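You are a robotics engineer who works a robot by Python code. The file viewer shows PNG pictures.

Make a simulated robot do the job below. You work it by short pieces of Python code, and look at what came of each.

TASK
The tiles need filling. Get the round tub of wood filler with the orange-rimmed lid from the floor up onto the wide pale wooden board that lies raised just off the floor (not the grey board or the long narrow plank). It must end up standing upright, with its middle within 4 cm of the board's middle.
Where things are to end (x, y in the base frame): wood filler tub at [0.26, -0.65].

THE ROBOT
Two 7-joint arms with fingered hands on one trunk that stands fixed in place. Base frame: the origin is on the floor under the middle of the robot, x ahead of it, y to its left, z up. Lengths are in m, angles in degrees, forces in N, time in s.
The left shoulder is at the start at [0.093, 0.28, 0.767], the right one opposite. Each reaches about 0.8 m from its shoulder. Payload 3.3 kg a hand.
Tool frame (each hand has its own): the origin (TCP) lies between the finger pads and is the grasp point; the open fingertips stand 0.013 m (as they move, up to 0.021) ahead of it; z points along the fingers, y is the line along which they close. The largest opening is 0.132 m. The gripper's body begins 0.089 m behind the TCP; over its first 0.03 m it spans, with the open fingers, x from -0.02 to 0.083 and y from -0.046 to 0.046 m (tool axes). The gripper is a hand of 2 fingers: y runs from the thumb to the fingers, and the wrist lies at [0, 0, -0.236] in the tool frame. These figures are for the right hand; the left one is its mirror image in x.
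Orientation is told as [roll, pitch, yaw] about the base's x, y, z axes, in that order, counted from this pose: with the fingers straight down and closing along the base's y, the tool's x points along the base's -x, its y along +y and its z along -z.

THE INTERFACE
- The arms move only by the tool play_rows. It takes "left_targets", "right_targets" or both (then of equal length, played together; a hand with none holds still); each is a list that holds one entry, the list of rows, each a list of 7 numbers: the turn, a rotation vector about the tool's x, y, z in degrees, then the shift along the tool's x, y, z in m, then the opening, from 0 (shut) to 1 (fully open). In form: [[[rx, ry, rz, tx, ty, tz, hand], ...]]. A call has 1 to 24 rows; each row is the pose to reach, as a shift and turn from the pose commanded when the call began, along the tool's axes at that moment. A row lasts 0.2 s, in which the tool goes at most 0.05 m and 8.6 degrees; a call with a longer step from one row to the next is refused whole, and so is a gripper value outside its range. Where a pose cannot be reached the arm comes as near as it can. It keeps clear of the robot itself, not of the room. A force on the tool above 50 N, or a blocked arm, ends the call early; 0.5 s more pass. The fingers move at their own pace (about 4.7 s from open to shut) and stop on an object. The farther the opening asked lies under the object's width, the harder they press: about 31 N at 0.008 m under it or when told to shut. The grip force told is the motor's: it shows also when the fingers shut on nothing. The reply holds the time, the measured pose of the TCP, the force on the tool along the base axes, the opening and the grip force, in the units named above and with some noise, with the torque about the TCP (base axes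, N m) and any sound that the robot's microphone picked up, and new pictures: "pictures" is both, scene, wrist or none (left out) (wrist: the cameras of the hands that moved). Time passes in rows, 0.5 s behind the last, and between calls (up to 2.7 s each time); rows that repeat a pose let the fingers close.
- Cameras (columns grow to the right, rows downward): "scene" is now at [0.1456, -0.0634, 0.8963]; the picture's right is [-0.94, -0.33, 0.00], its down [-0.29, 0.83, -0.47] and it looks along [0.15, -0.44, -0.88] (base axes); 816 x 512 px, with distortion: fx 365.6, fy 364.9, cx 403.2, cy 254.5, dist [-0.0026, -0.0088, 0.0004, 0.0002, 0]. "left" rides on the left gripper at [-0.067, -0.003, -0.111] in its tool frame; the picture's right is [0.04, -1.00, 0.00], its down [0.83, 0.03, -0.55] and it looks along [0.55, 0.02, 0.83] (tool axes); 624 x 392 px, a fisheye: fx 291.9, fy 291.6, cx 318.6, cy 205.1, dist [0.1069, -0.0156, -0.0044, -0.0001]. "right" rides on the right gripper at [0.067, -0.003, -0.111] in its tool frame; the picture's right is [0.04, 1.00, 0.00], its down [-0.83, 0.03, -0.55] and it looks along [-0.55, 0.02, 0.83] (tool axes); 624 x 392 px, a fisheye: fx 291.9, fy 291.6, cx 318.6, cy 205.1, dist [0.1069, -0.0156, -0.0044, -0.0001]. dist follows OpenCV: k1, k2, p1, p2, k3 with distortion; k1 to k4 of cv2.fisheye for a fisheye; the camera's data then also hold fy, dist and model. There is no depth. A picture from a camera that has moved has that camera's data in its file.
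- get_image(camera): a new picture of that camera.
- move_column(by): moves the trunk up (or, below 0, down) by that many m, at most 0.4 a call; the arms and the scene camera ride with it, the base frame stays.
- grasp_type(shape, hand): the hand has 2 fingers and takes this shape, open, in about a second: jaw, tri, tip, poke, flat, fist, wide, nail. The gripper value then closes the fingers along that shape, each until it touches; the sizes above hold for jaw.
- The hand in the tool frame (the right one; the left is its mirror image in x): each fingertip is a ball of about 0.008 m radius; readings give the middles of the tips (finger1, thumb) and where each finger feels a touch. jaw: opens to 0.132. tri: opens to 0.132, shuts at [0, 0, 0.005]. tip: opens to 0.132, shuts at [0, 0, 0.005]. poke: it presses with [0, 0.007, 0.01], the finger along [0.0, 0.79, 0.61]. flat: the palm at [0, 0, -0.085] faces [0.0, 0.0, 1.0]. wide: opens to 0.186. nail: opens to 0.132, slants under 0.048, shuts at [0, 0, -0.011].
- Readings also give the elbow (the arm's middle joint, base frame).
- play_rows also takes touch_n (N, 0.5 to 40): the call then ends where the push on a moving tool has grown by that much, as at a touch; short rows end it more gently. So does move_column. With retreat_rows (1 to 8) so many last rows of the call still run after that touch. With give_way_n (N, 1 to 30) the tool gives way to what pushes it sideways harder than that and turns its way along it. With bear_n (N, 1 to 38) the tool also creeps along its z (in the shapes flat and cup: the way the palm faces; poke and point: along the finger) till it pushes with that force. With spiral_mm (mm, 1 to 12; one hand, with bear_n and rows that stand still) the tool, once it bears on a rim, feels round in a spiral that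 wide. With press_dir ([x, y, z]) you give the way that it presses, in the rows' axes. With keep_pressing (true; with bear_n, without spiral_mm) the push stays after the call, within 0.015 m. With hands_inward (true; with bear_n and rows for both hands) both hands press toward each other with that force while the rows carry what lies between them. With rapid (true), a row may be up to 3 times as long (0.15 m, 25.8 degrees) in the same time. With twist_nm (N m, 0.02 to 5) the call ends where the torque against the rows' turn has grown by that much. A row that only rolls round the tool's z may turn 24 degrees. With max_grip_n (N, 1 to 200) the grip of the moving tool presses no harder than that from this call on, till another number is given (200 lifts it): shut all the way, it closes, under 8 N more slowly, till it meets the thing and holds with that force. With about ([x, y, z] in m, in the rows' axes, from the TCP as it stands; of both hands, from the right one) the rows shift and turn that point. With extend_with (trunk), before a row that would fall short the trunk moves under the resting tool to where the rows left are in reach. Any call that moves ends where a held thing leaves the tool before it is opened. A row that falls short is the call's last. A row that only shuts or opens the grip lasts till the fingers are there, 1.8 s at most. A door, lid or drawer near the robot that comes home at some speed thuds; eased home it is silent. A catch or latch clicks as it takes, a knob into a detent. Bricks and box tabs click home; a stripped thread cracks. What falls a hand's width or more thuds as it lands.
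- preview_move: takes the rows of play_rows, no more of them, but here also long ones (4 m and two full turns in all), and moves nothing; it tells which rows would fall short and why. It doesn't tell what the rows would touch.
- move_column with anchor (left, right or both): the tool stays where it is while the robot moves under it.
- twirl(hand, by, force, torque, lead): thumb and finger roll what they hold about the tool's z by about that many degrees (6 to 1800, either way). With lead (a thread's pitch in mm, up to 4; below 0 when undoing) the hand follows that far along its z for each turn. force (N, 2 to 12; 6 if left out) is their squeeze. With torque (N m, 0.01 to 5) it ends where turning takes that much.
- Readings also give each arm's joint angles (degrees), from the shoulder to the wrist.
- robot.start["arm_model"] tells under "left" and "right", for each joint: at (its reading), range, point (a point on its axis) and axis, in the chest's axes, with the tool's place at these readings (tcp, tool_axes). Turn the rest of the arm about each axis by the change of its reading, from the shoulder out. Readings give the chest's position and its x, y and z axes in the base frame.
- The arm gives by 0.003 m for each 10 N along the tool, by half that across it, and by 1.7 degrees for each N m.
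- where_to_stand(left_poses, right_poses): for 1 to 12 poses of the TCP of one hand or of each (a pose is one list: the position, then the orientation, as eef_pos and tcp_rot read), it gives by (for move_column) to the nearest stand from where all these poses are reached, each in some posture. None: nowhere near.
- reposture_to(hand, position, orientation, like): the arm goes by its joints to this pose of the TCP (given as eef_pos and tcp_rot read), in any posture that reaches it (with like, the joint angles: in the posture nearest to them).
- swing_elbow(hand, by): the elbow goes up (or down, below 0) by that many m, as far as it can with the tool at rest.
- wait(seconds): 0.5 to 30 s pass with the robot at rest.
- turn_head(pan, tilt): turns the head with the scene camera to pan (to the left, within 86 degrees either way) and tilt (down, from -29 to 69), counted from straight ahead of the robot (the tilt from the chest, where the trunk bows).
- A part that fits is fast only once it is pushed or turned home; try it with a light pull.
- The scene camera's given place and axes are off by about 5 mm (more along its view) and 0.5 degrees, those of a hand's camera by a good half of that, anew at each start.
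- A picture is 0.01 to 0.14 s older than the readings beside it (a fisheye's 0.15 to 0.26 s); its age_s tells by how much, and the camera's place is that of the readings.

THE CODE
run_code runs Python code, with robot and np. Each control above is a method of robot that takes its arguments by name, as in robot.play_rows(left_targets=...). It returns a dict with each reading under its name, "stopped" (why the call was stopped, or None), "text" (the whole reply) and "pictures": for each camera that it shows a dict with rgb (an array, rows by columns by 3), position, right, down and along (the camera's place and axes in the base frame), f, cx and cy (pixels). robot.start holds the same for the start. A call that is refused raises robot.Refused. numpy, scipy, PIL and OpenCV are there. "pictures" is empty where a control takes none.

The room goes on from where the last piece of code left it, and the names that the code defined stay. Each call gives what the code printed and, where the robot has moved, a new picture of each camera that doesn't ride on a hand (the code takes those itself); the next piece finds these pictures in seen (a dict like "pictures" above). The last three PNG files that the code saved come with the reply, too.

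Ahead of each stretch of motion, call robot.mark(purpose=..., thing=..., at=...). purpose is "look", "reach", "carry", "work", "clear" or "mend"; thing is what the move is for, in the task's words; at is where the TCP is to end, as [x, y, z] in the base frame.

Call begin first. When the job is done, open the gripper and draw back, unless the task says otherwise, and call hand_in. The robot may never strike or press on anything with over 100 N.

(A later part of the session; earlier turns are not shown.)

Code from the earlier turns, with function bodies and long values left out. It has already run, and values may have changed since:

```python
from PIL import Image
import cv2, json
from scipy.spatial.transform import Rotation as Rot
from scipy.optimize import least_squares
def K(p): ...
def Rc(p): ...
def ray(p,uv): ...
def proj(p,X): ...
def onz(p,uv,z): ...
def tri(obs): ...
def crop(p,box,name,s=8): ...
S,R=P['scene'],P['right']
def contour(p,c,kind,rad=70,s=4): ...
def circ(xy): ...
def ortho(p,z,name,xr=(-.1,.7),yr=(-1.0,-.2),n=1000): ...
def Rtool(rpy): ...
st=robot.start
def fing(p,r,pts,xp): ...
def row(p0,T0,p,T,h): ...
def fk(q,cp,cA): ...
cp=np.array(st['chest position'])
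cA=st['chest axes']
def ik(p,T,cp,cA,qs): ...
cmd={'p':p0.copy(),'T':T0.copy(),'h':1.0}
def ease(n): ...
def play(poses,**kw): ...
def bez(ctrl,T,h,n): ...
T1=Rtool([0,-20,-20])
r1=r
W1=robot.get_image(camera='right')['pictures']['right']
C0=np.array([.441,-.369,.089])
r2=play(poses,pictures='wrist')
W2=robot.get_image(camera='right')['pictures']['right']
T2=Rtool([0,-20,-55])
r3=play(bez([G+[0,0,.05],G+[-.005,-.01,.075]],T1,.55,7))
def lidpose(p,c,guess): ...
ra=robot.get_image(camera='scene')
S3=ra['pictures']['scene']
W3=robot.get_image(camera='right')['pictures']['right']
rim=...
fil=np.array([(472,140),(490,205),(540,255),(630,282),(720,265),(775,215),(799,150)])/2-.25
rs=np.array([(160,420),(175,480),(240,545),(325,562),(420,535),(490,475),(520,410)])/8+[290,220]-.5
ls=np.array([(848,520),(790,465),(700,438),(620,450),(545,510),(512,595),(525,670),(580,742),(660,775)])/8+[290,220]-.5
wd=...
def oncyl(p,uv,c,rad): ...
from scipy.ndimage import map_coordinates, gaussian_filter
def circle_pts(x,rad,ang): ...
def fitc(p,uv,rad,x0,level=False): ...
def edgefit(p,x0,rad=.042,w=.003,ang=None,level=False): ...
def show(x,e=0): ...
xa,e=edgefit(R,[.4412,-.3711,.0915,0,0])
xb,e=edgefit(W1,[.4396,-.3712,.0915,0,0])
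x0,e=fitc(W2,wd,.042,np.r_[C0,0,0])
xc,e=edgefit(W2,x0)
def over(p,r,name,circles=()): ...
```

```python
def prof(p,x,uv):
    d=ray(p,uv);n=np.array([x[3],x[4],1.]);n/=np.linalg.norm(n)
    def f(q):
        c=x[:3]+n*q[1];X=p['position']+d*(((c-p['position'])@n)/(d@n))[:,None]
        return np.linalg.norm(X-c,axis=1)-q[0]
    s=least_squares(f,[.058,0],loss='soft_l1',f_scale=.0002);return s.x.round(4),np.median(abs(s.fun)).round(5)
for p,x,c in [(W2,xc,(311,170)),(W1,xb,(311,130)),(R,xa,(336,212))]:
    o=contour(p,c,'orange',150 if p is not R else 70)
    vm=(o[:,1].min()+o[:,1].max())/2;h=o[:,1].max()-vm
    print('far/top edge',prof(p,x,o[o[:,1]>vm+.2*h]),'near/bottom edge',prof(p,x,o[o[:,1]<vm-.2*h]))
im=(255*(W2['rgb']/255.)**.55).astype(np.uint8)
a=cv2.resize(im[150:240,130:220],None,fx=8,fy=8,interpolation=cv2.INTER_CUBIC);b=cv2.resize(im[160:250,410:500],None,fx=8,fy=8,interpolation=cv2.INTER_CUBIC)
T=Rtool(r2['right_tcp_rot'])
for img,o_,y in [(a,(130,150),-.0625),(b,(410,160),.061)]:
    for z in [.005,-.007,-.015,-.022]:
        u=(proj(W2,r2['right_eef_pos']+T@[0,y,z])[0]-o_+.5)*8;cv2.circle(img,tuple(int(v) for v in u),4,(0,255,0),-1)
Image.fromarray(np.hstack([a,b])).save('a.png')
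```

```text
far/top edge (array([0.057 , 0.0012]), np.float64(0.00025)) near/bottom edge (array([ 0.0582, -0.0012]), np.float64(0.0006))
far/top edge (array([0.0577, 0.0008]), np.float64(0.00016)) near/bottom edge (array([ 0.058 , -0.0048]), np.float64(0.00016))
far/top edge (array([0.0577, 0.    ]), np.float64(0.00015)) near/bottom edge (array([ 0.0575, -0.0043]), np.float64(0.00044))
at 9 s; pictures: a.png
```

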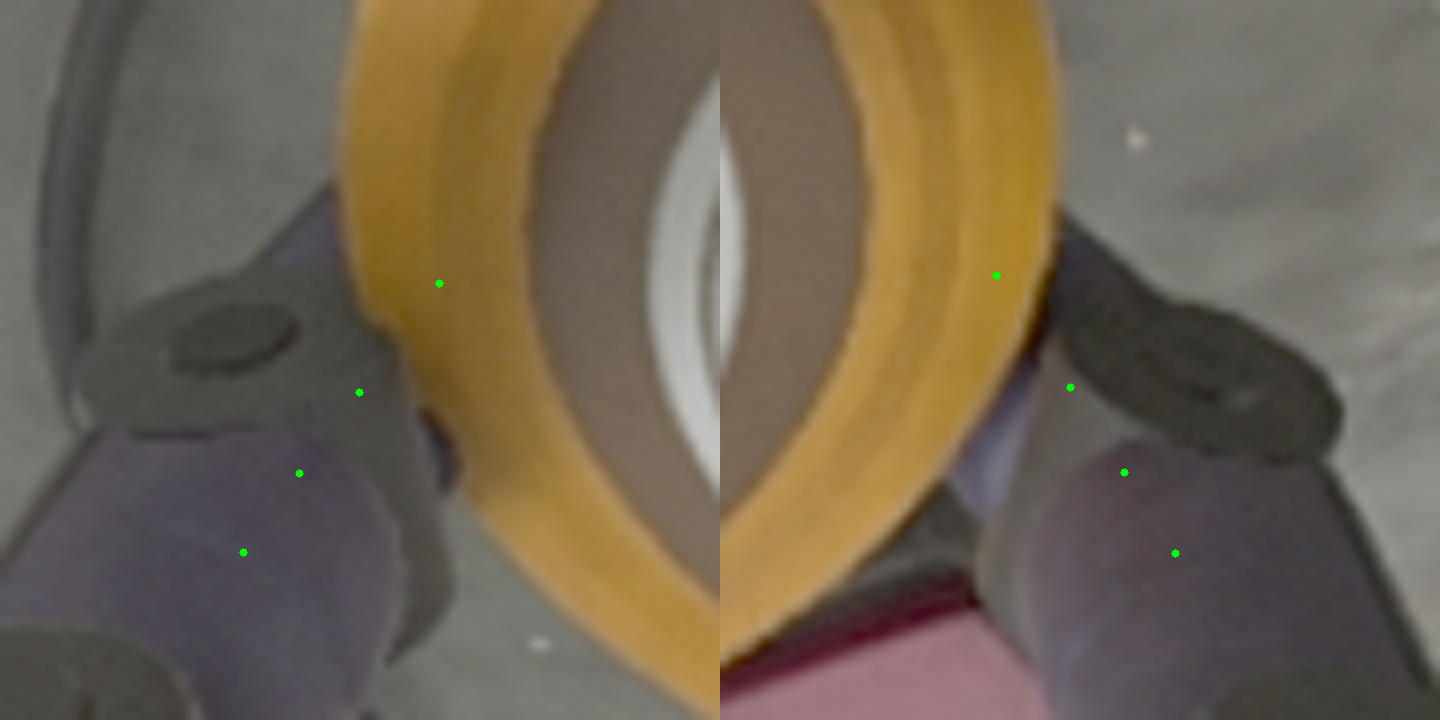

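```python
Ct=np.array([.4345,-.373,.069])
robot.mark(purpose='mend',thing='wood filler tub',at=Ct.round(3).tolist())
poses=[(p,T,.76) for p,T,h in bez([Ct+[0,0,.04],Ct],T1,.76,12)]+[(Ct,T1,.48),(Ct,T1,.48)]
r4=play(poses)
W4=robot.get_image(camera='right')['pictures']['right']
over(W4,r4,'a.png')
```

```text
time_s: 12.8
right_eef_pos: [0.4349, -0.3743, 0.0696]
right_tcp_rot: [0.2, -20.1, -20.1]
right_ft_force: [-0.7, -0.8, 0.8]
right_mean force: [-0.37, -1.0, 0.05]
right_moment: [0.22, -0.09, 0.0]
right_opening: 0.0996
right_grasp_force: 30.6
right_shape: wide
right_fingertips: [[-0.0006, 0.0569, 0.005], [-0.0002, -0.0578, 0.0047]]
right_touch: [[-0.0006, 0.053, 0.0049], [0.0003, -0.0534, -0.0201]]
right_joint angles: [42.1, 23.6, -59.7, 38.1, -11.3, -23.9, -6.0]
right_elbow: [0.206, -0.3718, 0.5136]
right joints allow a turn about the tool's z of: [360.0, -240.0]
trunk travel left (down, up): [-0.055, 0.706]
chest position: [0.077, 0.0001, 0.7714]
chest axes: [[0.9339, 0.0002, -0.3575], [0.0001, 1.0, 0.0006], [0.3575, -0.0006, 0.9339]]
head pan, tilt: [-70.8, 62.0]
at 13 s; pictures: scene, a.png
```

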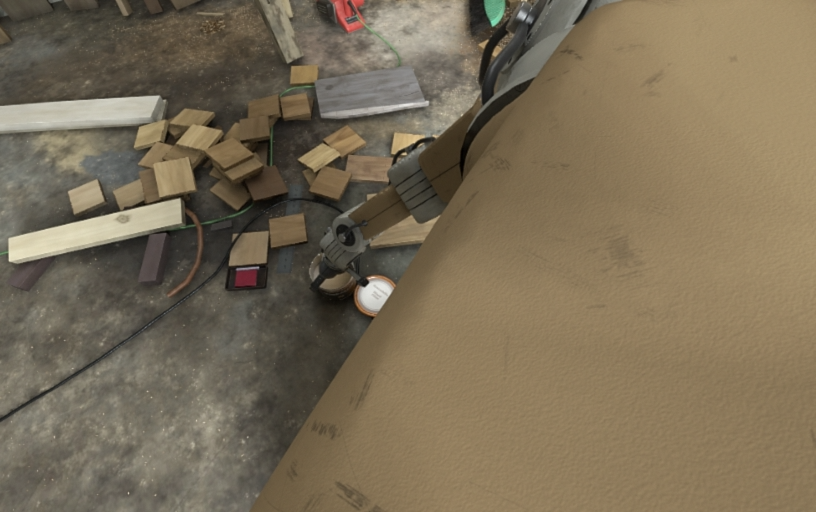

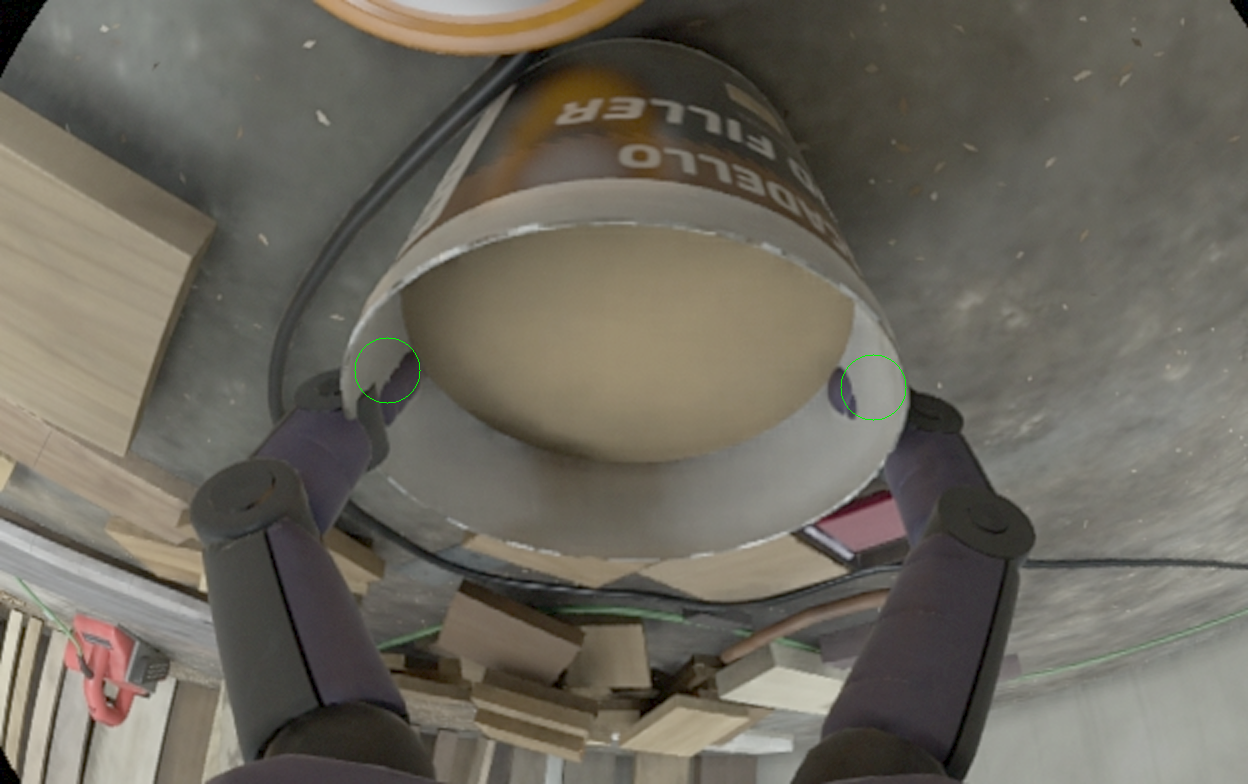

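```python
rim4=np.array([(345,365),(370,315),(430,268),(510,235),(630,222),(740,240),(820,275),(885,335),(909,395),(890,462),(820,518),(740,547),(640,559),(530,548),(440,515),(395,482)])/2-.25
x,e=fitc(W4,rim4,.055,[.4345,-.373,.087,0,0]);show(x,e)
robot.mark(purpose='carry',thing='wood filler tub',at=[.26,-.65,.102])
r5=play(bez([Ct+[0,0,.05],Ct+[0,-.006,.07]],T1,.48,10),max_grip_n=22)
W5=robot.get_image(camera='right')['pictures']['right']
over(W5,r5,'a.png')
```

```text
[ 0.4333 -0.3754  0.0881] [ 0.1 -0.2] 0.00018
time_s: 15.2
right_eef_pos: [0.4344, -0.3793, 0.1405]
right_tcp_rot: [-0.3, -20.1, -20.0]
right_ft_force: [-0.3, -0.4, -11.7]
right_moment: [-0.01, -0.07, -0.02]
right_opening: 0.0992
right_grasp_force: 22.1
right_shape: wide
right_fingertips: [[-0.0006, 0.0569, 0.005], [0.0005, -0.0579, 0.0049]]
right_touch: [[-0.0005, 0.0528, 0.0053], [0.0005, -0.0541, -0.02]]
right_joint angles: [37.2, 38.5, -53.6, 71.0, -21.1, -41.2, 1.8]
right_elbow: [0.1797, -0.4431, 0.5386]
right joints allow a turn about the tool's z of: [230.0, -240.0]
trunk travel left (down, up): [-0.055, 0.706]
chest position: [0.0784, -0.0012, 0.772]
chest axes: [[0.9337, 0.0005, -0.358], [0.0, 1.0, 0.0014], [0.358, -0.0013, 0.9337]]
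head pan, tilt: [-70.8, 62.0]
at 15 s; pictures: scene, a.png
```

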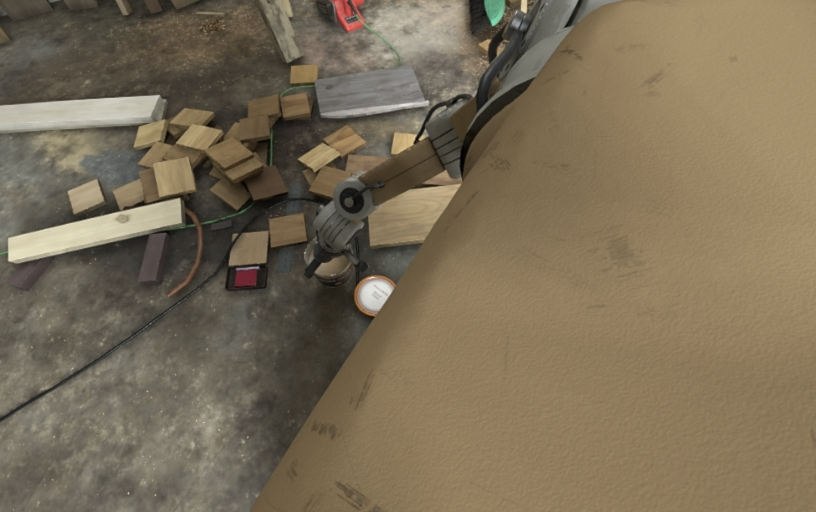

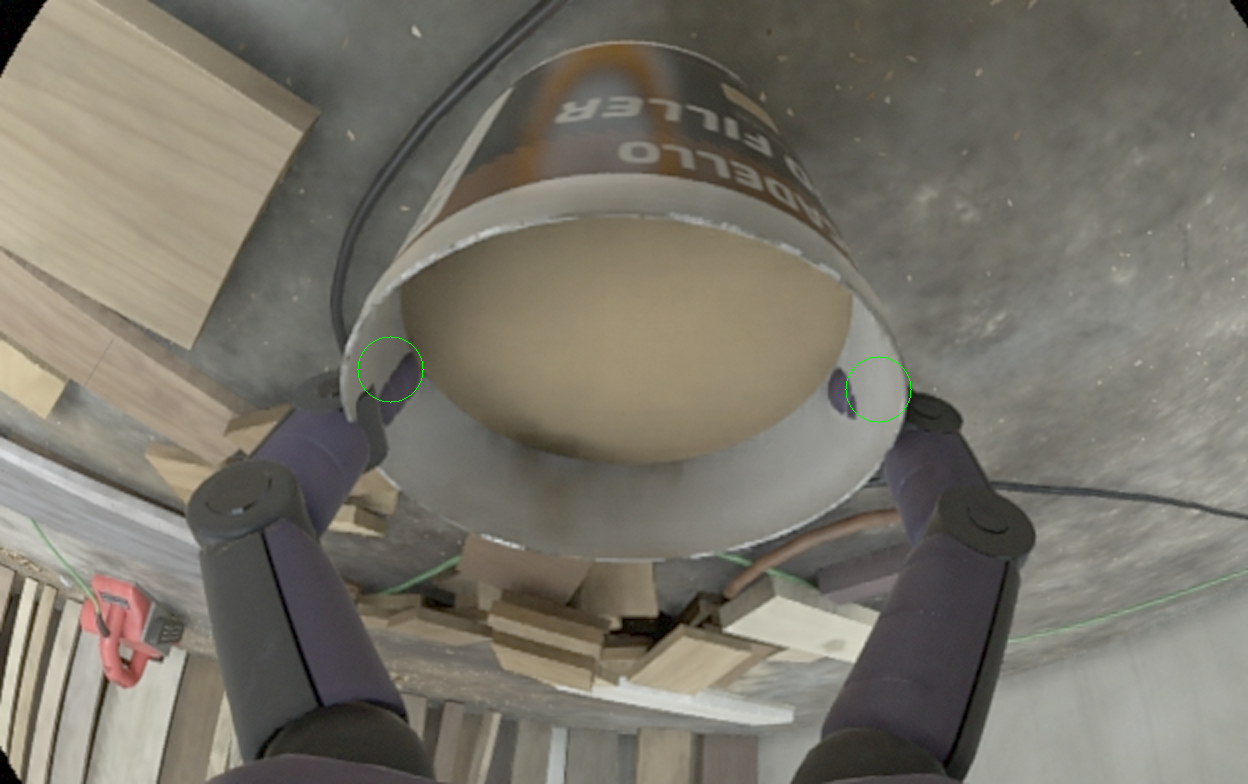

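```python
r6=play(bez([[.40,-.52,.15],[.26,-.65,.16],[.26,-.65,.118]],T2,.48,16))
W6=robot.get_image(camera='right')['pictures']['right']
over(W6,r6,'a.png');ortho(W6,.033,'b.png')
```

```text
time_s: 18.7
right_eef_pos: [0.2613, -0.6484, 0.1178]
right_tcp_rot: [0.0, -20.1, -54.9]
right_ft_force: [0.1, 0.3, -10.8]
right_moment: [-0.02, -0.02, 0.01]
right_opening: 0.0994
right_grasp_force: 21.6
right_shape: wide
right_fingertips: [[-0.0006, 0.0569, 0.005], [0.0005, -0.0579, 0.0049]]
right_touch: [[-0.0002, 0.0515, 0.0049], [-0.0003, -0.053, -0.0202]]
right_joint angles: [18.1, 52.5, -41.5, 46.8, -15.4, -11.1, 21.3]
right_elbow: [0.1026, -0.4983, 0.5749]
right joints allow a turn about the tool's z of: [360.0, -260.0]
trunk travel left (down, up): [-0.055, 0.706]
chest position: [0.0772, -0.0025, 0.7736]
chest axes: [[0.9341, 0.0009, -0.357], [0.0, 1.0, 0.0027], [0.357, -0.0025, 0.9341]]
head pan, tilt: [-70.8, 62.0]
at 19 s; pictures: scene, a.png, b.png
```

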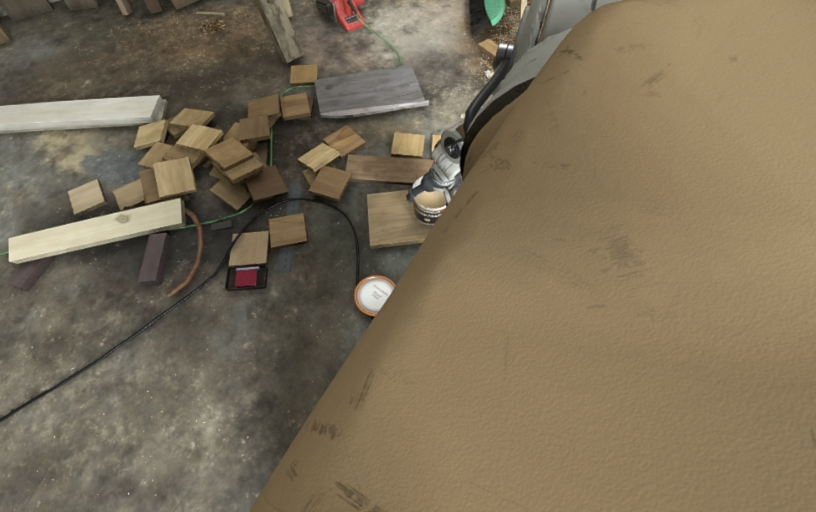

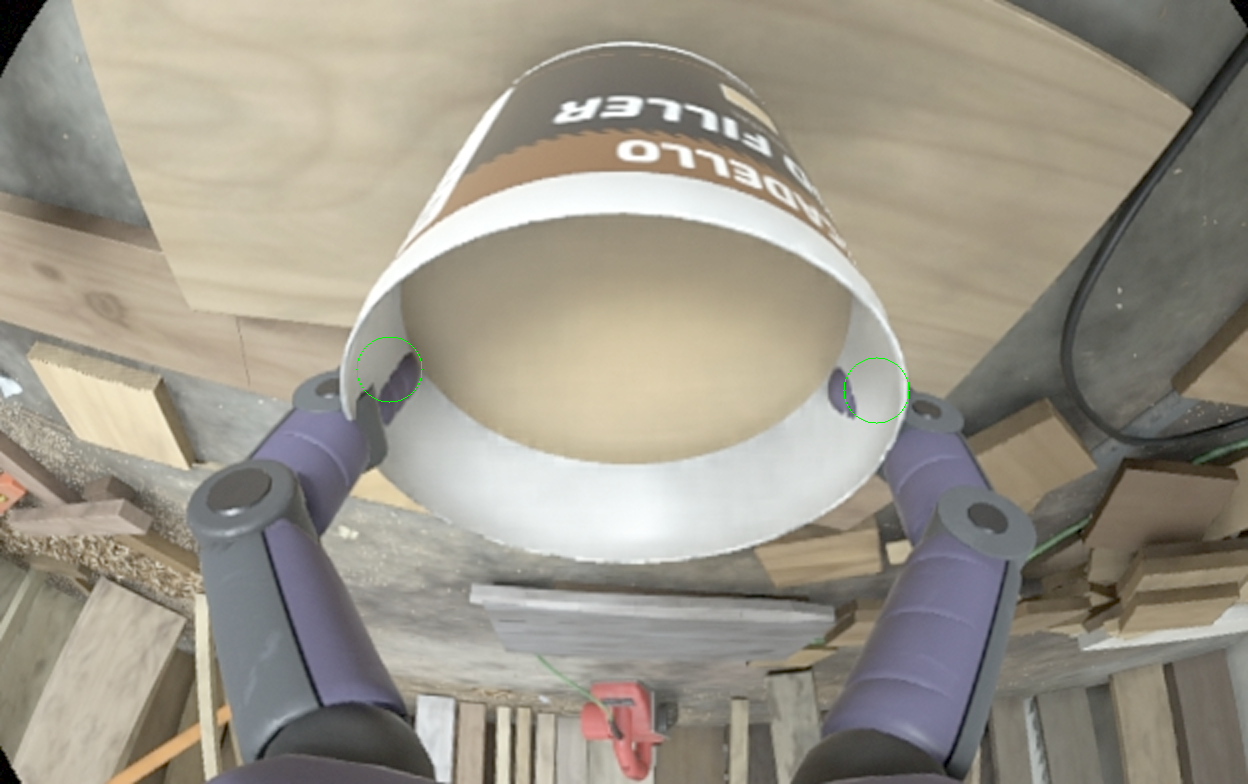

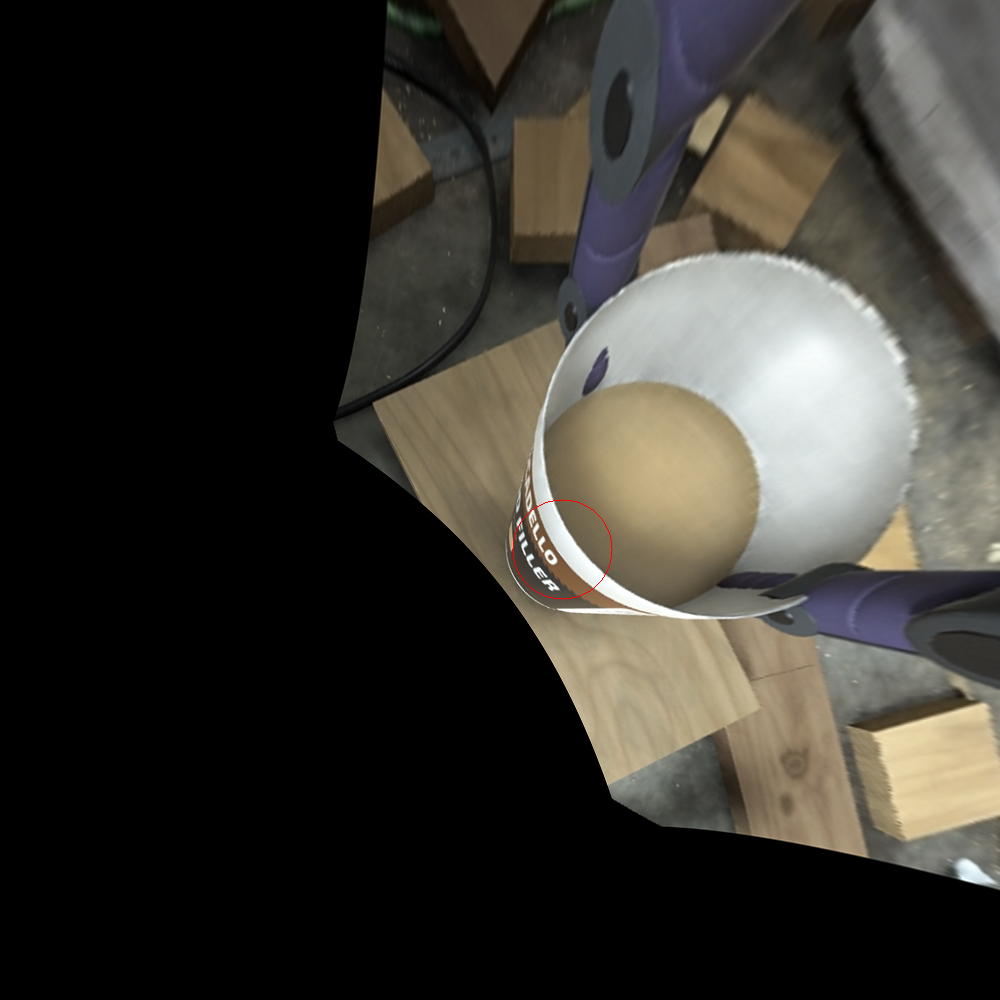

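```python
print(tri([(W6,(1192/2-.25,112/2-.25)),(W5,(305/2-.25,132/2-.25)),(W1,(279/2-.25,171/2-.25)),(W4,(194/2-.25,258/2-.25))]))
zs=[.114,.109,.104,.101,.099,.097,.0955,.094,.0925,.091,.0895,.088]
r7=play([(np.array([.26,-.651,z]),T2,.48) for z in zs],touch_n=6)
W7=robot.get_image(camera='right')['pictures']['right']
over(W7,r7,'a.png')
```

```text
(array([ 0.38534529, -0.49567763,  0.02791004]), [array([0.5, 2. ]), array([-0.9, -0.9]), array([1.3, 0. ]), array([-0.4, -1.3])])
time_s: 20.6
right_eef_pos: [0.2608, -0.6492, 0.102]
right_tcp_rot: [0.2, -19.9, -54.8]
right_ft_force: [0.0, -0.4, -9.5]
right_moment: [-0.01, -0.06, 0.0]
right_opening: 0.0994
right_grasp_force: 21.2
right_shape: wide
right_fingertips: [[-0.0006, 0.0569, 0.005], [0.0005, -0.0579, 0.0049]]
right_touch: [[0.0003, 0.0524, 0.0054], [0.0001, -0.0536, -0.0204]]
right_joint angles: [22.4, 47.9, -43.2, 36.4, -14.9, -6.5, 17.7]
right_elbow: [0.1211, -0.4811, 0.5592]
right joints allow a turn about the tool's z of: [360.0, -260.0]
trunk travel left (down, up): [-0.055, 0.706]
chest position: [0.0772, -0.0022, 0.7735]
chest axes: [[0.9341, 0.0009, -0.357], [0.0, 1.0, 0.0024], [0.357, -0.0022, 0.9341]]
head pan, tilt: [-70.8, 62.0]
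stopped in row 7 (right hand): the force on the tool changed by as much as was asked; the commanded pose now lies on the row's line, as far along as the tool got
at 21 s; pictures: scene, a.png
```

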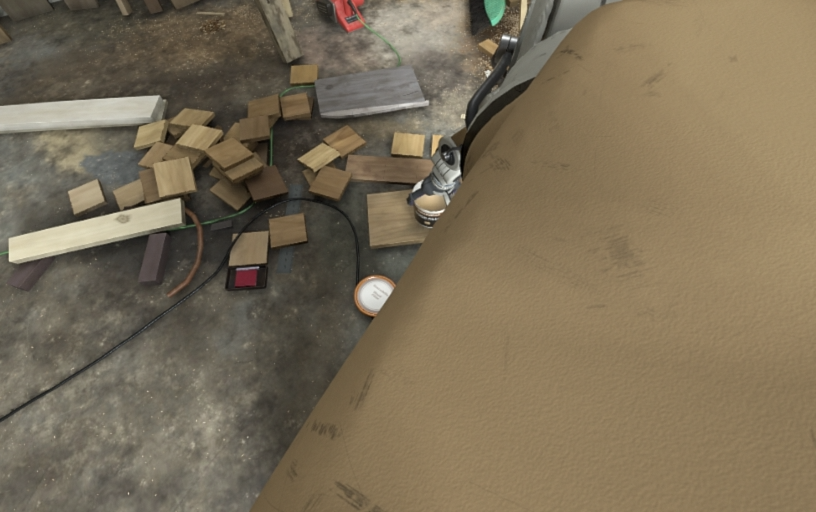

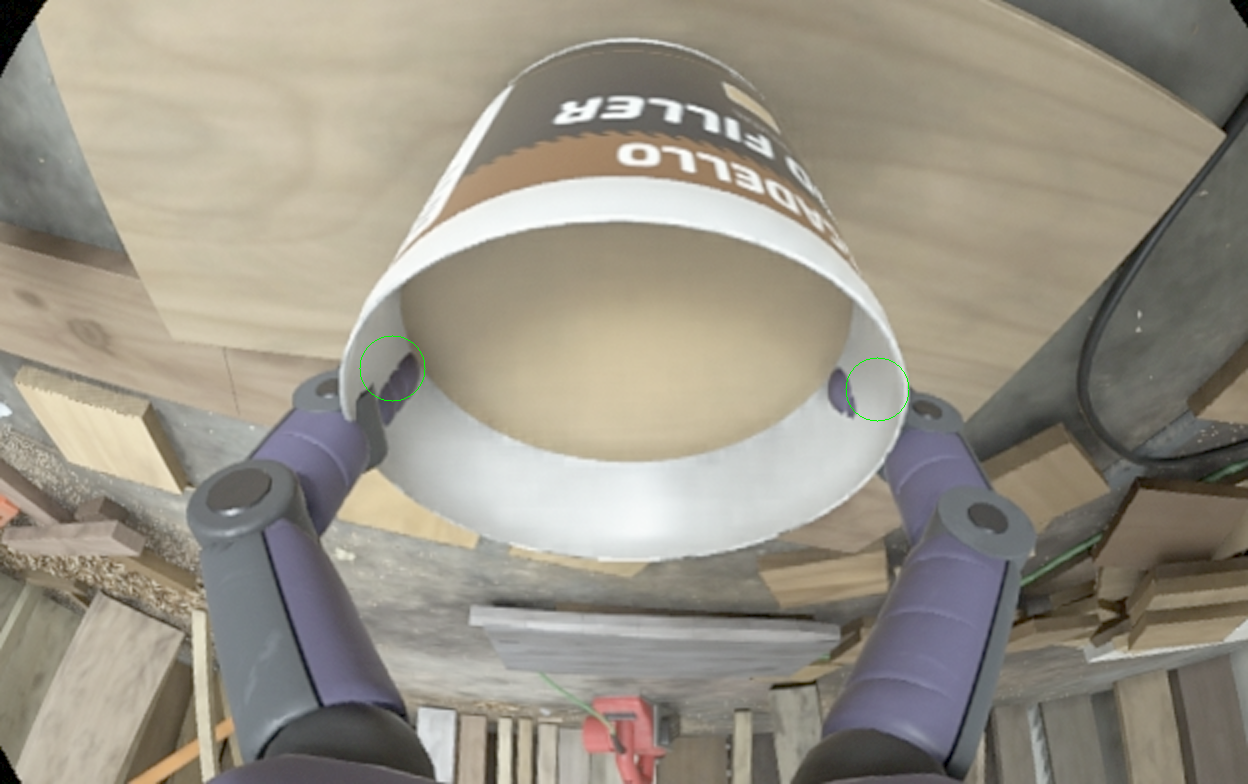

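```python
cmd.update(p=np.array([.26,-.651,.1015]),T=T2)
B=np.array([.26,-.651,.0995]);up=B-T2[:,2]*.03+[0,0,.04]
robot.mark(purpose='clear',thing='wood filler tub',at=up.round(3).tolist())
save=dict(cmd);cmd.update(p=B,h=.76);tail=bez([up],T2,.8,6);cmd.update(save)
r8=play([(B,T2,.48),(B,T2,.76)]+tail)
W8=robot.get_image(camera='right')['pictures']['right']
crop(W8,(0,0,624,392),'a.png',2)
Lc=np.array([.324,-.371,.010])
for yaw,th in [(46,12),(-134,0),(-134,8)]:
    T3=Rtool([0,-th,yaw]);pre=Lc-T3[:,2]*.075+[0,0,.055]
    ps=bez([up+[0,.05,.02],pre+[0,0,.03],pre],T3,.8,20)
    print(robot.preview_move(right_targets=[[row(cmd['p'],cmd['T'],*q) for q in ps]])['text'])
    print(ik(Lc,T3,cp+[0,0,-.055],cA,np.array(r8['right_joint angles'])))
```

```text
time_s: 23.9
right_eef_pos: [0.2532, -0.643, 0.1676]
right_tcp_rot: [0.0, -20.0, -54.9]
right_ft_force: [-0.6, 0.4, -0.2]
right_moment: [0.0, -0.02, 0.01]
right_opening: 0.1476
right_grasp_force: 0.1
right_shape: wide
right_fingertips: [[0.0005, 0.082, 0.0011], [-0.0002, -0.0824, 0.0]]
right_joint angles: [6.2, 64.5, -36.1, 69.4, -17.0, -19.1, 31.3]
right_elbow: [0.0813, -0.5339, 0.6234]
right joints allow a turn about the tool's z of: [360.0, -230.0]
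trunk travel left (down, up): [-0.055, 0.706]
chest position: [0.0765, -0.0012, 0.7728]
chest axes: [[0.9343, 0.0006, -0.3564], [0.0, 1.0, 0.0016], [0.3564, -0.0015, 0.9343]]
head pan, tilt: [-70.8, 62.0]
every row is in reach
right fingertips at the last pose, as now bent (base frame): [[0.255, -0.325, 0.137], [0.373, -0.44, 0.138]]
(array([ 42.,  39., -79.,  52., -20.,  -6., -49.]), np.float64(0.0))
every row is in reach
right fingertips at the last pose, as now bent (base frame): [[0.384, -0.428, 0.139], [0.266, -0.314, 0.14]]
(array([ 24.,  18.,  -7.,  49., -27., -47.,  71.]), np.float64(0.0))
every row is in reach
right fingertips at the last pose, as now bent (base frame): [[0.391, -0.421, 0.138], [0.273, -0.307, 0.139]]
(array([ 28.,  13.,  -8.,  46., -17., -56.,  63.]), np.float64(0.0))
at 24 s; pictures: scene, a.png
```

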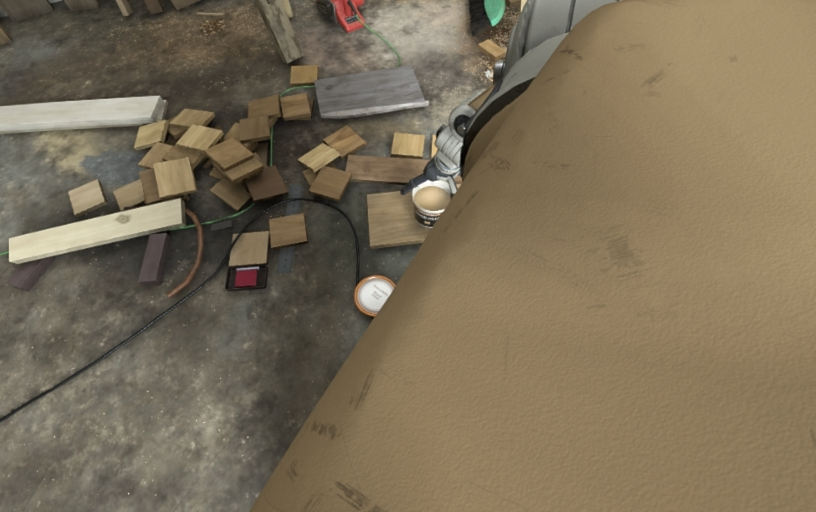

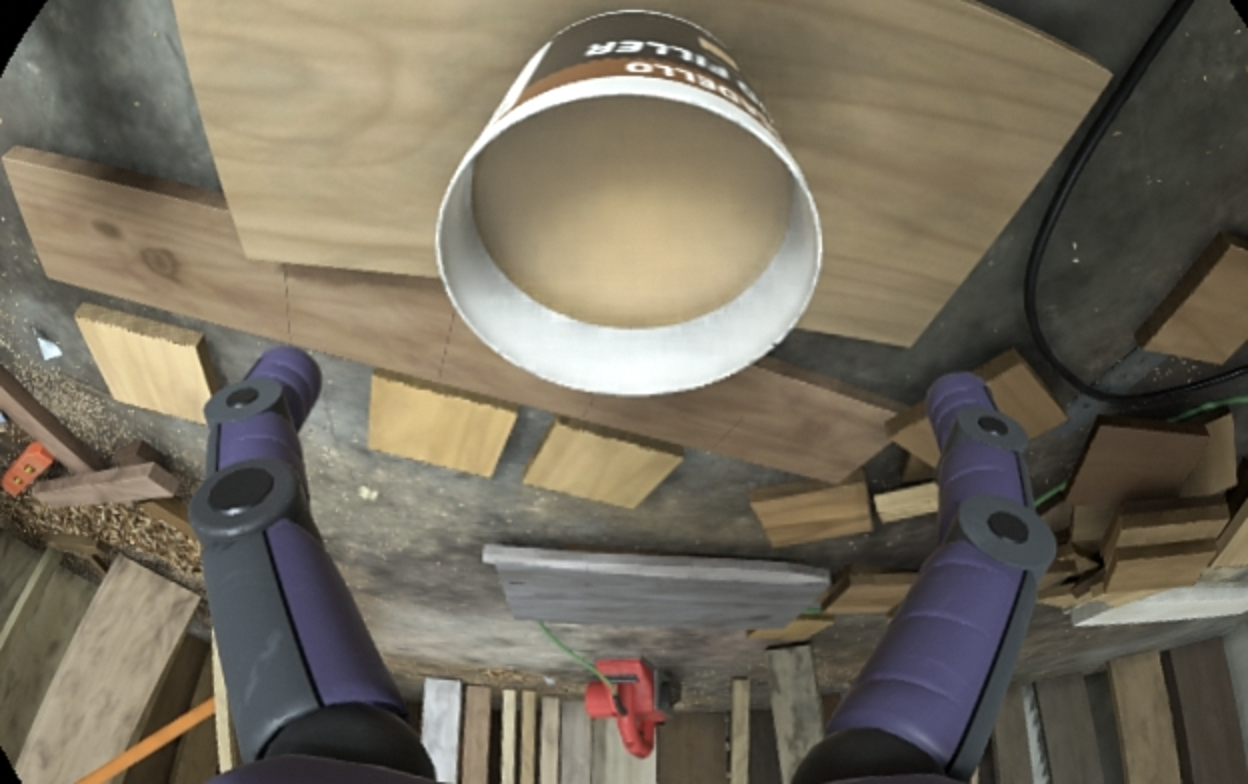

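```python
rim8=np.array([(436,240),(448,185),(490,128),(555,98),(630,89),(705,103),(770,142),(810,195),(823,255),(808,308),(765,355),(700,387),(625,395),(545,380),(480,340),(447,292)])/2-.25
xt,e=fitc(W8,rim8,.055,[.26,-.65,.118,0,0]);show(xt,e)
cn=onz(W8,np.array([(1111,75),(911,346),(246,259)])/2-.25,.03);print(cn,(cn[0]+cn[2])/2)
T3=Rtool([0,-12,46]);pre=Lc-T3[:,2]*.07+[0,0,.055]
robot.mark(purpose='mend',thing='orange-rimmed lid',at=Lc.round(3).tolist())
r9=play(bez([up+[0,.05,.015],pre+[0,-.02,.03],pre],T3,.78,19))
r9=robot.move_column(by=-.054);print(r9['text'])
W9=robot.get_image(camera='right')['pictures']['right']
crop(W9,(0,0,624,392),'a.png',2)
```

```text
[ 0.2577 -0.6524  0.1199] [-0.8  0. ] 0.00018
[[ 0.38319156 -0.49743133  0.03      ]
 [ 0.45599205 -0.65345928  0.03      ]
 [ 0.13251534 -0.82021713  0.03      ]] [ 0.25785345 -0.65882423  0.03      ]
time_s: 28.0
right_eef_pos: [0.3135, -0.3825, 0.1324]
right_tcp_rot: [0.0, -12.0, 45.9]
right_ft_force: [-0.2, -0.8, 0.5]
right_moment: [0.02, 0.07, 0.01]
right_opening: 0.1446
right_grasp_force: 0.1
right_shape: wide
right_fingertips: [[-0.0001, 0.0809, 0.002], [0.0001, -0.08, 0.001]]
right_joint angles: [30.9, 52.6, -59.2, 79.0, -30.0, -19.5, -50.5]
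right_elbow: [0.141, -0.5, 0.5761]
right joints allow a turn about the tool's z of: [350.0, -160.0]
trunk travel left (down, up): [-0.055, 0.706]
chest position: [0.0768, -0.0007, 0.7728]
chest axes: [[0.9342, 0.0004, -0.3568], [0.0, 1.0, 0.001], [0.3568, -0.001, 0.9342]]
head pan, tilt: [-70.8, 62.0]
time_s: 29.3
left_eef_pos: [0.299, 0.2797, 0.243]
left_tcp_rot: [0.3, 0.3, 0.0]
left_ft_force: [0.5, -0.4, 0.4]
left_moment: [-0.02, 0.03, 0.03]
left_opening: 0.1317
left_grasp_force: 0.1
left_shape: jaw
left_fingertips: [[0.0, 0.0749, 0.0052], [-0.0005, -0.0744, 0.0047]]
left_joint angles: [5.9, 8.8, -9.7, 127.6, 15.9, -107.8, 86.9]
left_elbow: [0.0394, 0.3201, 0.428]
right_eef_pos: [0.3143, -0.3824, 0.0805]
right_tcp_rot: [0.3, -11.9, 45.8]
right_ft_force: [-0.2, -0.3, -0.5]
right_moment: [-0.02, 0.02, -0.01]
right_opening: 0.1446
right_grasp_force: 0.1
right_shape: wide
right_fingertips: [[-0.0001, 0.0809, 0.002], [0.0001, -0.08, 0.001]]
right_joint angles: [30.0, 53.0, -53.2, 81.6, -30.7, -21.2, -52.5]
right_elbow: [0.1422, -0.4971, 0.52]
trunk travel left (down, up): [-0.001, 0.76]
chest position: [0.092, 0.0004, 0.7195]
chest axes: [[0.9028, 0.0004, -0.43], [0.0, 1.0, 0.001], [0.43, -0.0009, 0.9028]]
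head pan, tilt: [-70.8, 62.0]
at 29 s; pictures: scene, a.png
```

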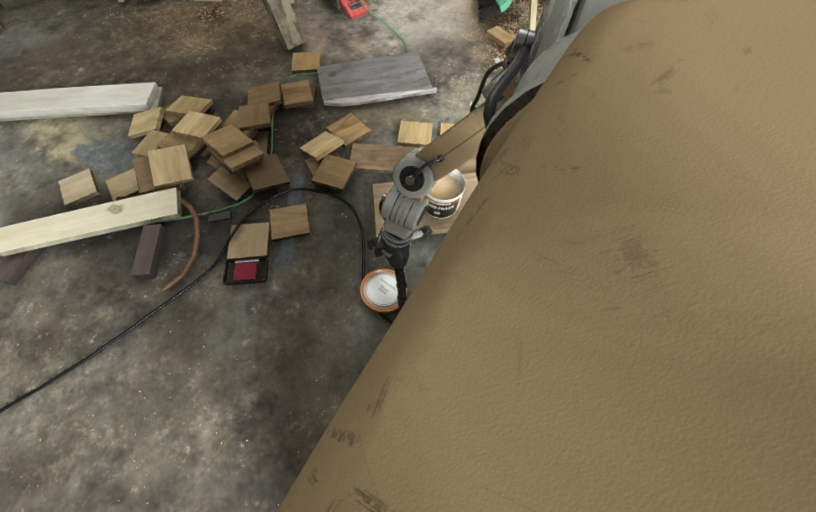

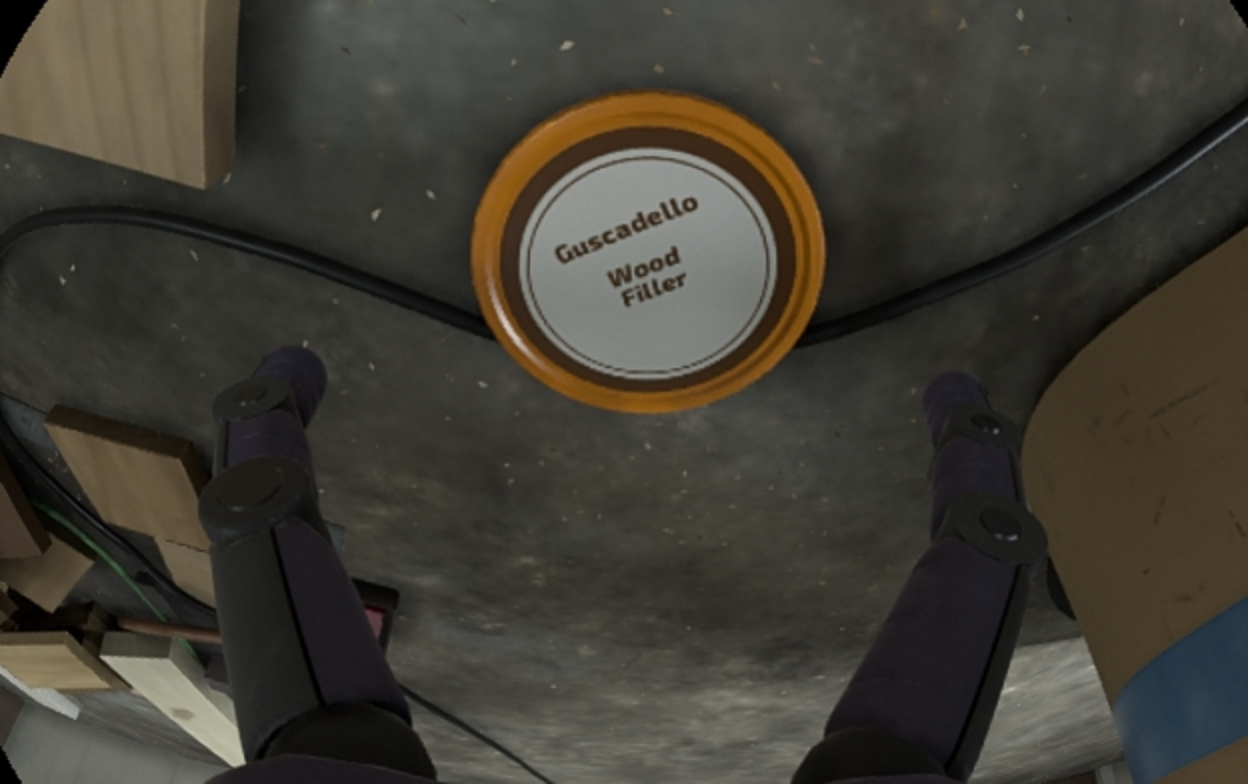

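```python
w9=np.array([(519,255),(545,193),(600,155),(650,148),(720,170),(765,215),(777,265),(750,333),(700,367),(645,379),(580,360),(535,315)])/2-.25
x0,e=fitc(W9,w9,.0427,[.324,-.371,.01,-.05,-.05]);show(x0,e)
for rad in [.042,.0427]:
    xl,e=edgefit(W9,x0,rad);show(xl,e)
o=contour(W9,(324,130),'orange',150)
vm=(o[:,1].min()+o[:,1].max())/2;h=o[:,1].max()-vm
print(prof(W9,xl,o[o[:,1]>vm+.2*h]),prof(W9,xl,o[o[:,1]<vm-.2*h]))
cab=onz(W9,np.array([(200,229),(300,260),(400,295),(480,325),(815,335),(900,302),(1000,267),(1100,212)])/2-.25,.0035)
Ry=Rot.from_euler('z',46,degrees=True).as_matrix()
print(((cab-xl[:3])@Ry).round(3))
print('tilt in hand axes',np.degrees(np.r_[xl[3:],1]@Ry)[:2])
# floor level check by specks seen in two views
print(tri([(W9,(376/2-.25,213/2-.25)),(W4,(323/2-.25,117/2-.25)),(W2,(320/2-.25,82/2-.25)),(W1,(384/2-.25,70/2-.25))]))
print(tri([(W9,(430/2-.25,195/2-.25)),(W4,(309/2-.25,44/2-.25)),(W2,(317/2-.25,17/2-.25)),(W1,(379/2-.25,16/2-.25))]))
over(W9,r9,'a.png',[(xl,.0427)]);crop(W9,(220,30,430,220),'b.png',5)
```

```text
[ 0.3233 -0.3677  0.0076] [-1.9 -4.1] 0.00011
[ 0.3221 -0.369   0.0107] [-3.6 -3.8] 5e-05
[ 0.3232 -0.3677  0.008 ] [-3.5 -3.8] 5e-05
(array([0.0585, 0.0006]), np.float64(0.00015)) (array([ 0.0589, -0.0014]), np.float64(8e-05))
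[[-0.018 -0.162 -0.005]
 [-0.003 -0.124 -0.005]
 [ 0.012 -0.088 -0.005]
 [ 0.026 -0.06  -0.005]
 [ 0.025  0.064 -0.005]
 [ 0.007  0.093 -0.005]
 [-0.012  0.127 -0.005]
 [-0.04   0.159 -0.005]]
tilt in hand axes [-5.19740924 -0.08508561]
(array([ 0.37465571, -0.44529274,  0.0031565 ]), [array([-1.4,  0.2]), array([-0.1, -0.2]), array([-1.8, -1.2]), array([ 1.9, -0. ])])
(array([ 0.35658976, -0.4357742 ,  0.0024863 ]), [array([-1.4, -0.1]), array([1.9, 0.6]), array([-4.7, -2.9]), array([2.7, 0.7])])
at 29 s; pictures: a.png, b.png
```

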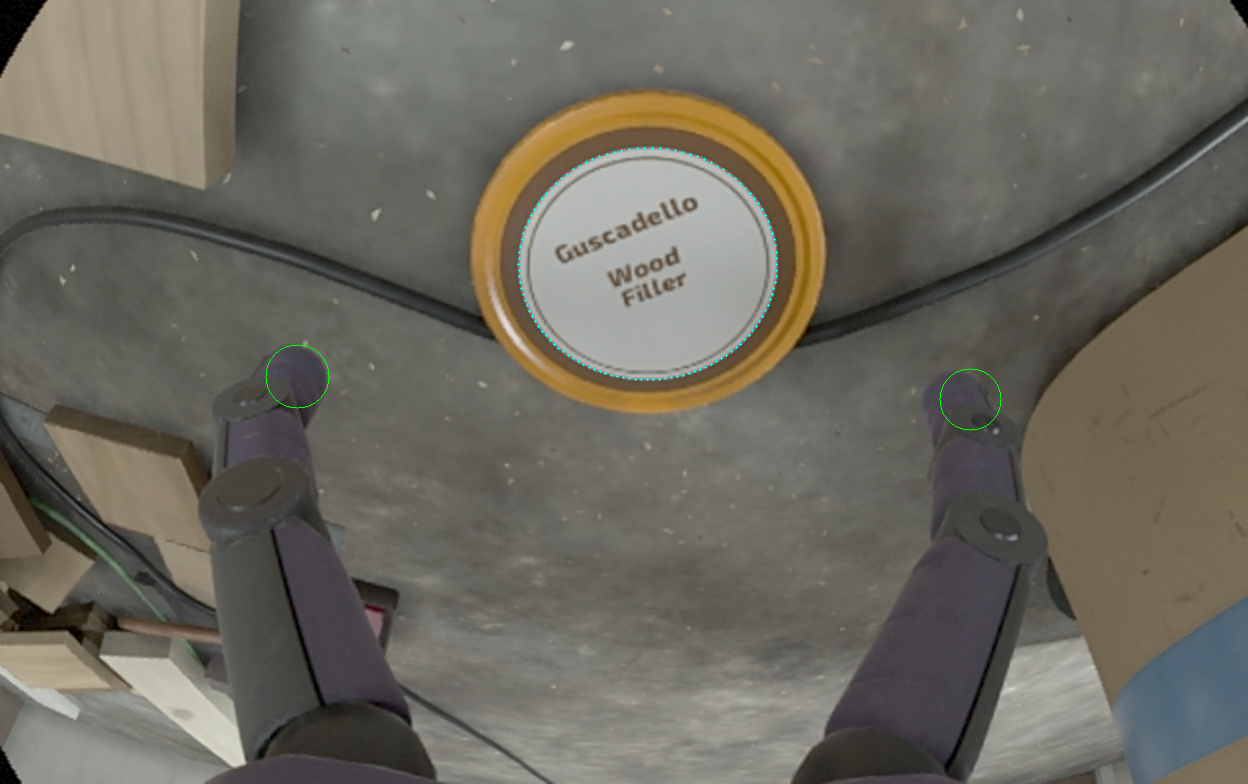

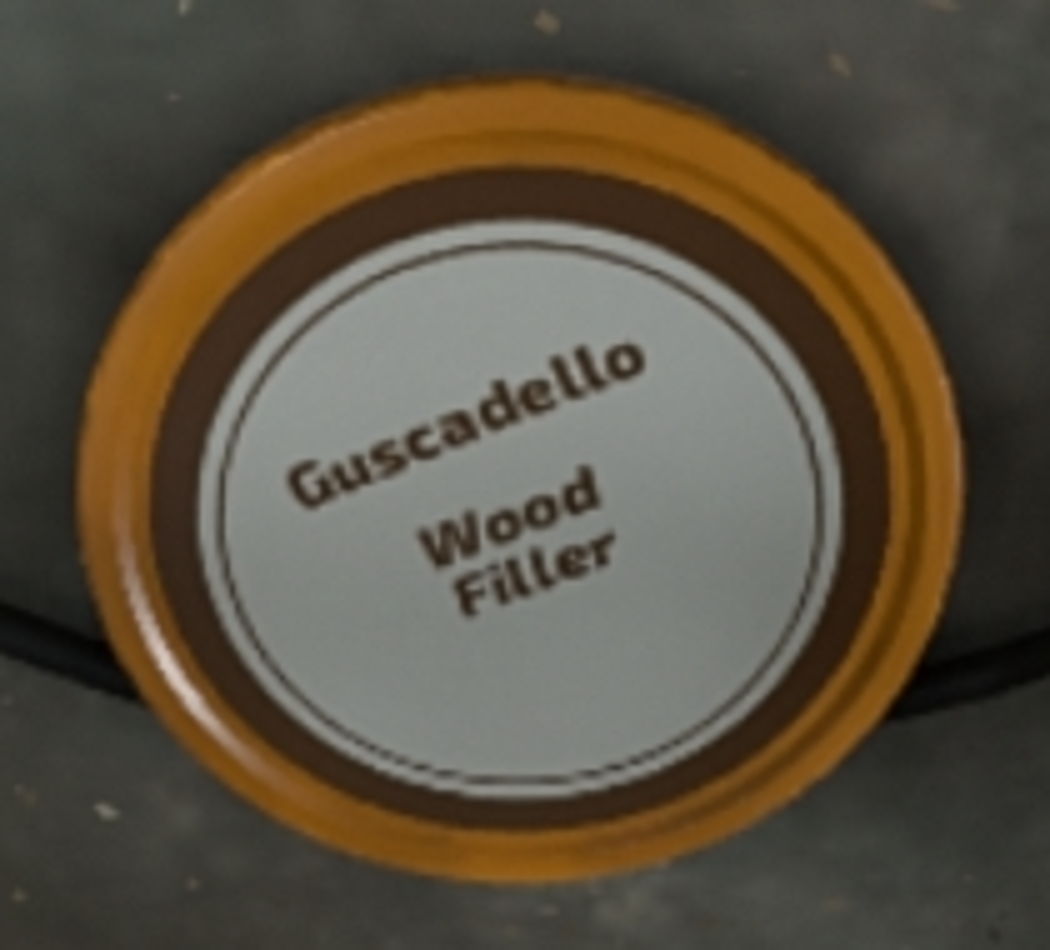

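```python
camoff=np.mean([(p['position']-r_['right_eef_pos'])@Rtool(r_['right_tcp_rot']) for p,r_ in [(R,st),(W1,r1),(W2,r2),(W4,r4),(W5,r5),(W6,r6),(W8,r8)]],axis=0)
camrot=Rot.from_matrix([Rtool(r_['right_tcp_rot']).T@Rc(p) for p,r_ in [(R,st),(W1,r1),(W2,r2),(W4,r4),(W5,r5),(W6,r6),(W8,r8)]]).mean().as_matrix()
def tcp_of(p):
    T=Rot.from_matrix(Rc(p)@camrot.T).as_matrix();return p['position']-T@camoff,T
print(camoff,tcp_of(W9)[0],cmd['p'])
cmd['p']=(np.array(r9['right_eef_pos'])+tcp_of(W9)[0])/2-[0,0,.0005]
Lg=np.array([.3208,-.3676,.0087])-T3[:,2]*.005
print(Lg)
r10=play(bez([Lg+[0,0,.03],Lg+[0,0,.002]],T3,.74,8))
W10=robot.get_image(camera='right')['pictures']['right']
xl2,e=edgefit(W10,xl,.042,w=.004);show(xl2,e);pp,TT=tcp_of(W10);print(pp,'lid in tool',(xl2[:3]-pp)@TT)
over(W10,r10,'a.png',[(xl2,.042)])
```

```text
[ 0.06667097 -0.00219061 -0.10936368] [ 0.31486519 -0.3822814   0.07991257] [ 0.31389007 -0.38146914  0.13347033]
[ 0.32007786 -0.3683478   0.01359074]
time_s: 31.1
right_eef_pos: [0.3204, -0.3678, 0.0145]
right_tcp_rot: [-0.2, -12.1, 46.0]
right_ft_force: [0.5, 0.5, 0.4]
right_moment: [0.0, 0.03, -0.02]
right_opening: 0.1368
right_grasp_force: 0.0
right_shape: wide
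right_fingertips: [[-0.0006, 0.0773, 0.0045], [-0.0001, -0.0774, 0.0026]]
right_joint angles: [33.9, 39.9, -57.2, 59.1, -24.5, -14.3, -62.1]
right_elbow: [0.1628, -0.4492, 0.4759]
right joints allow a turn about the tool's z of: [360.0, -170.0]
trunk travel left (down, up): [-0.001, 0.76]
chest position: [0.0921, 0.0005, 0.7194]
chest axes: [[0.9027, 0.0003, -0.4302], [0.0, 1.0, 0.0008], [0.4302, -0.0008, 0.9027]]
head pan, tilt: [-70.8, 62.0]
[ 0.3234 -0.3692  0.0104] [-3.6 -3.9] 5e-05
[ 0.32261893 -0.36781401  0.01717167] lid in tool [ 0.00188878 -0.00148078  0.0065337 ]
at 31 s; pictures: scene, a.png
```

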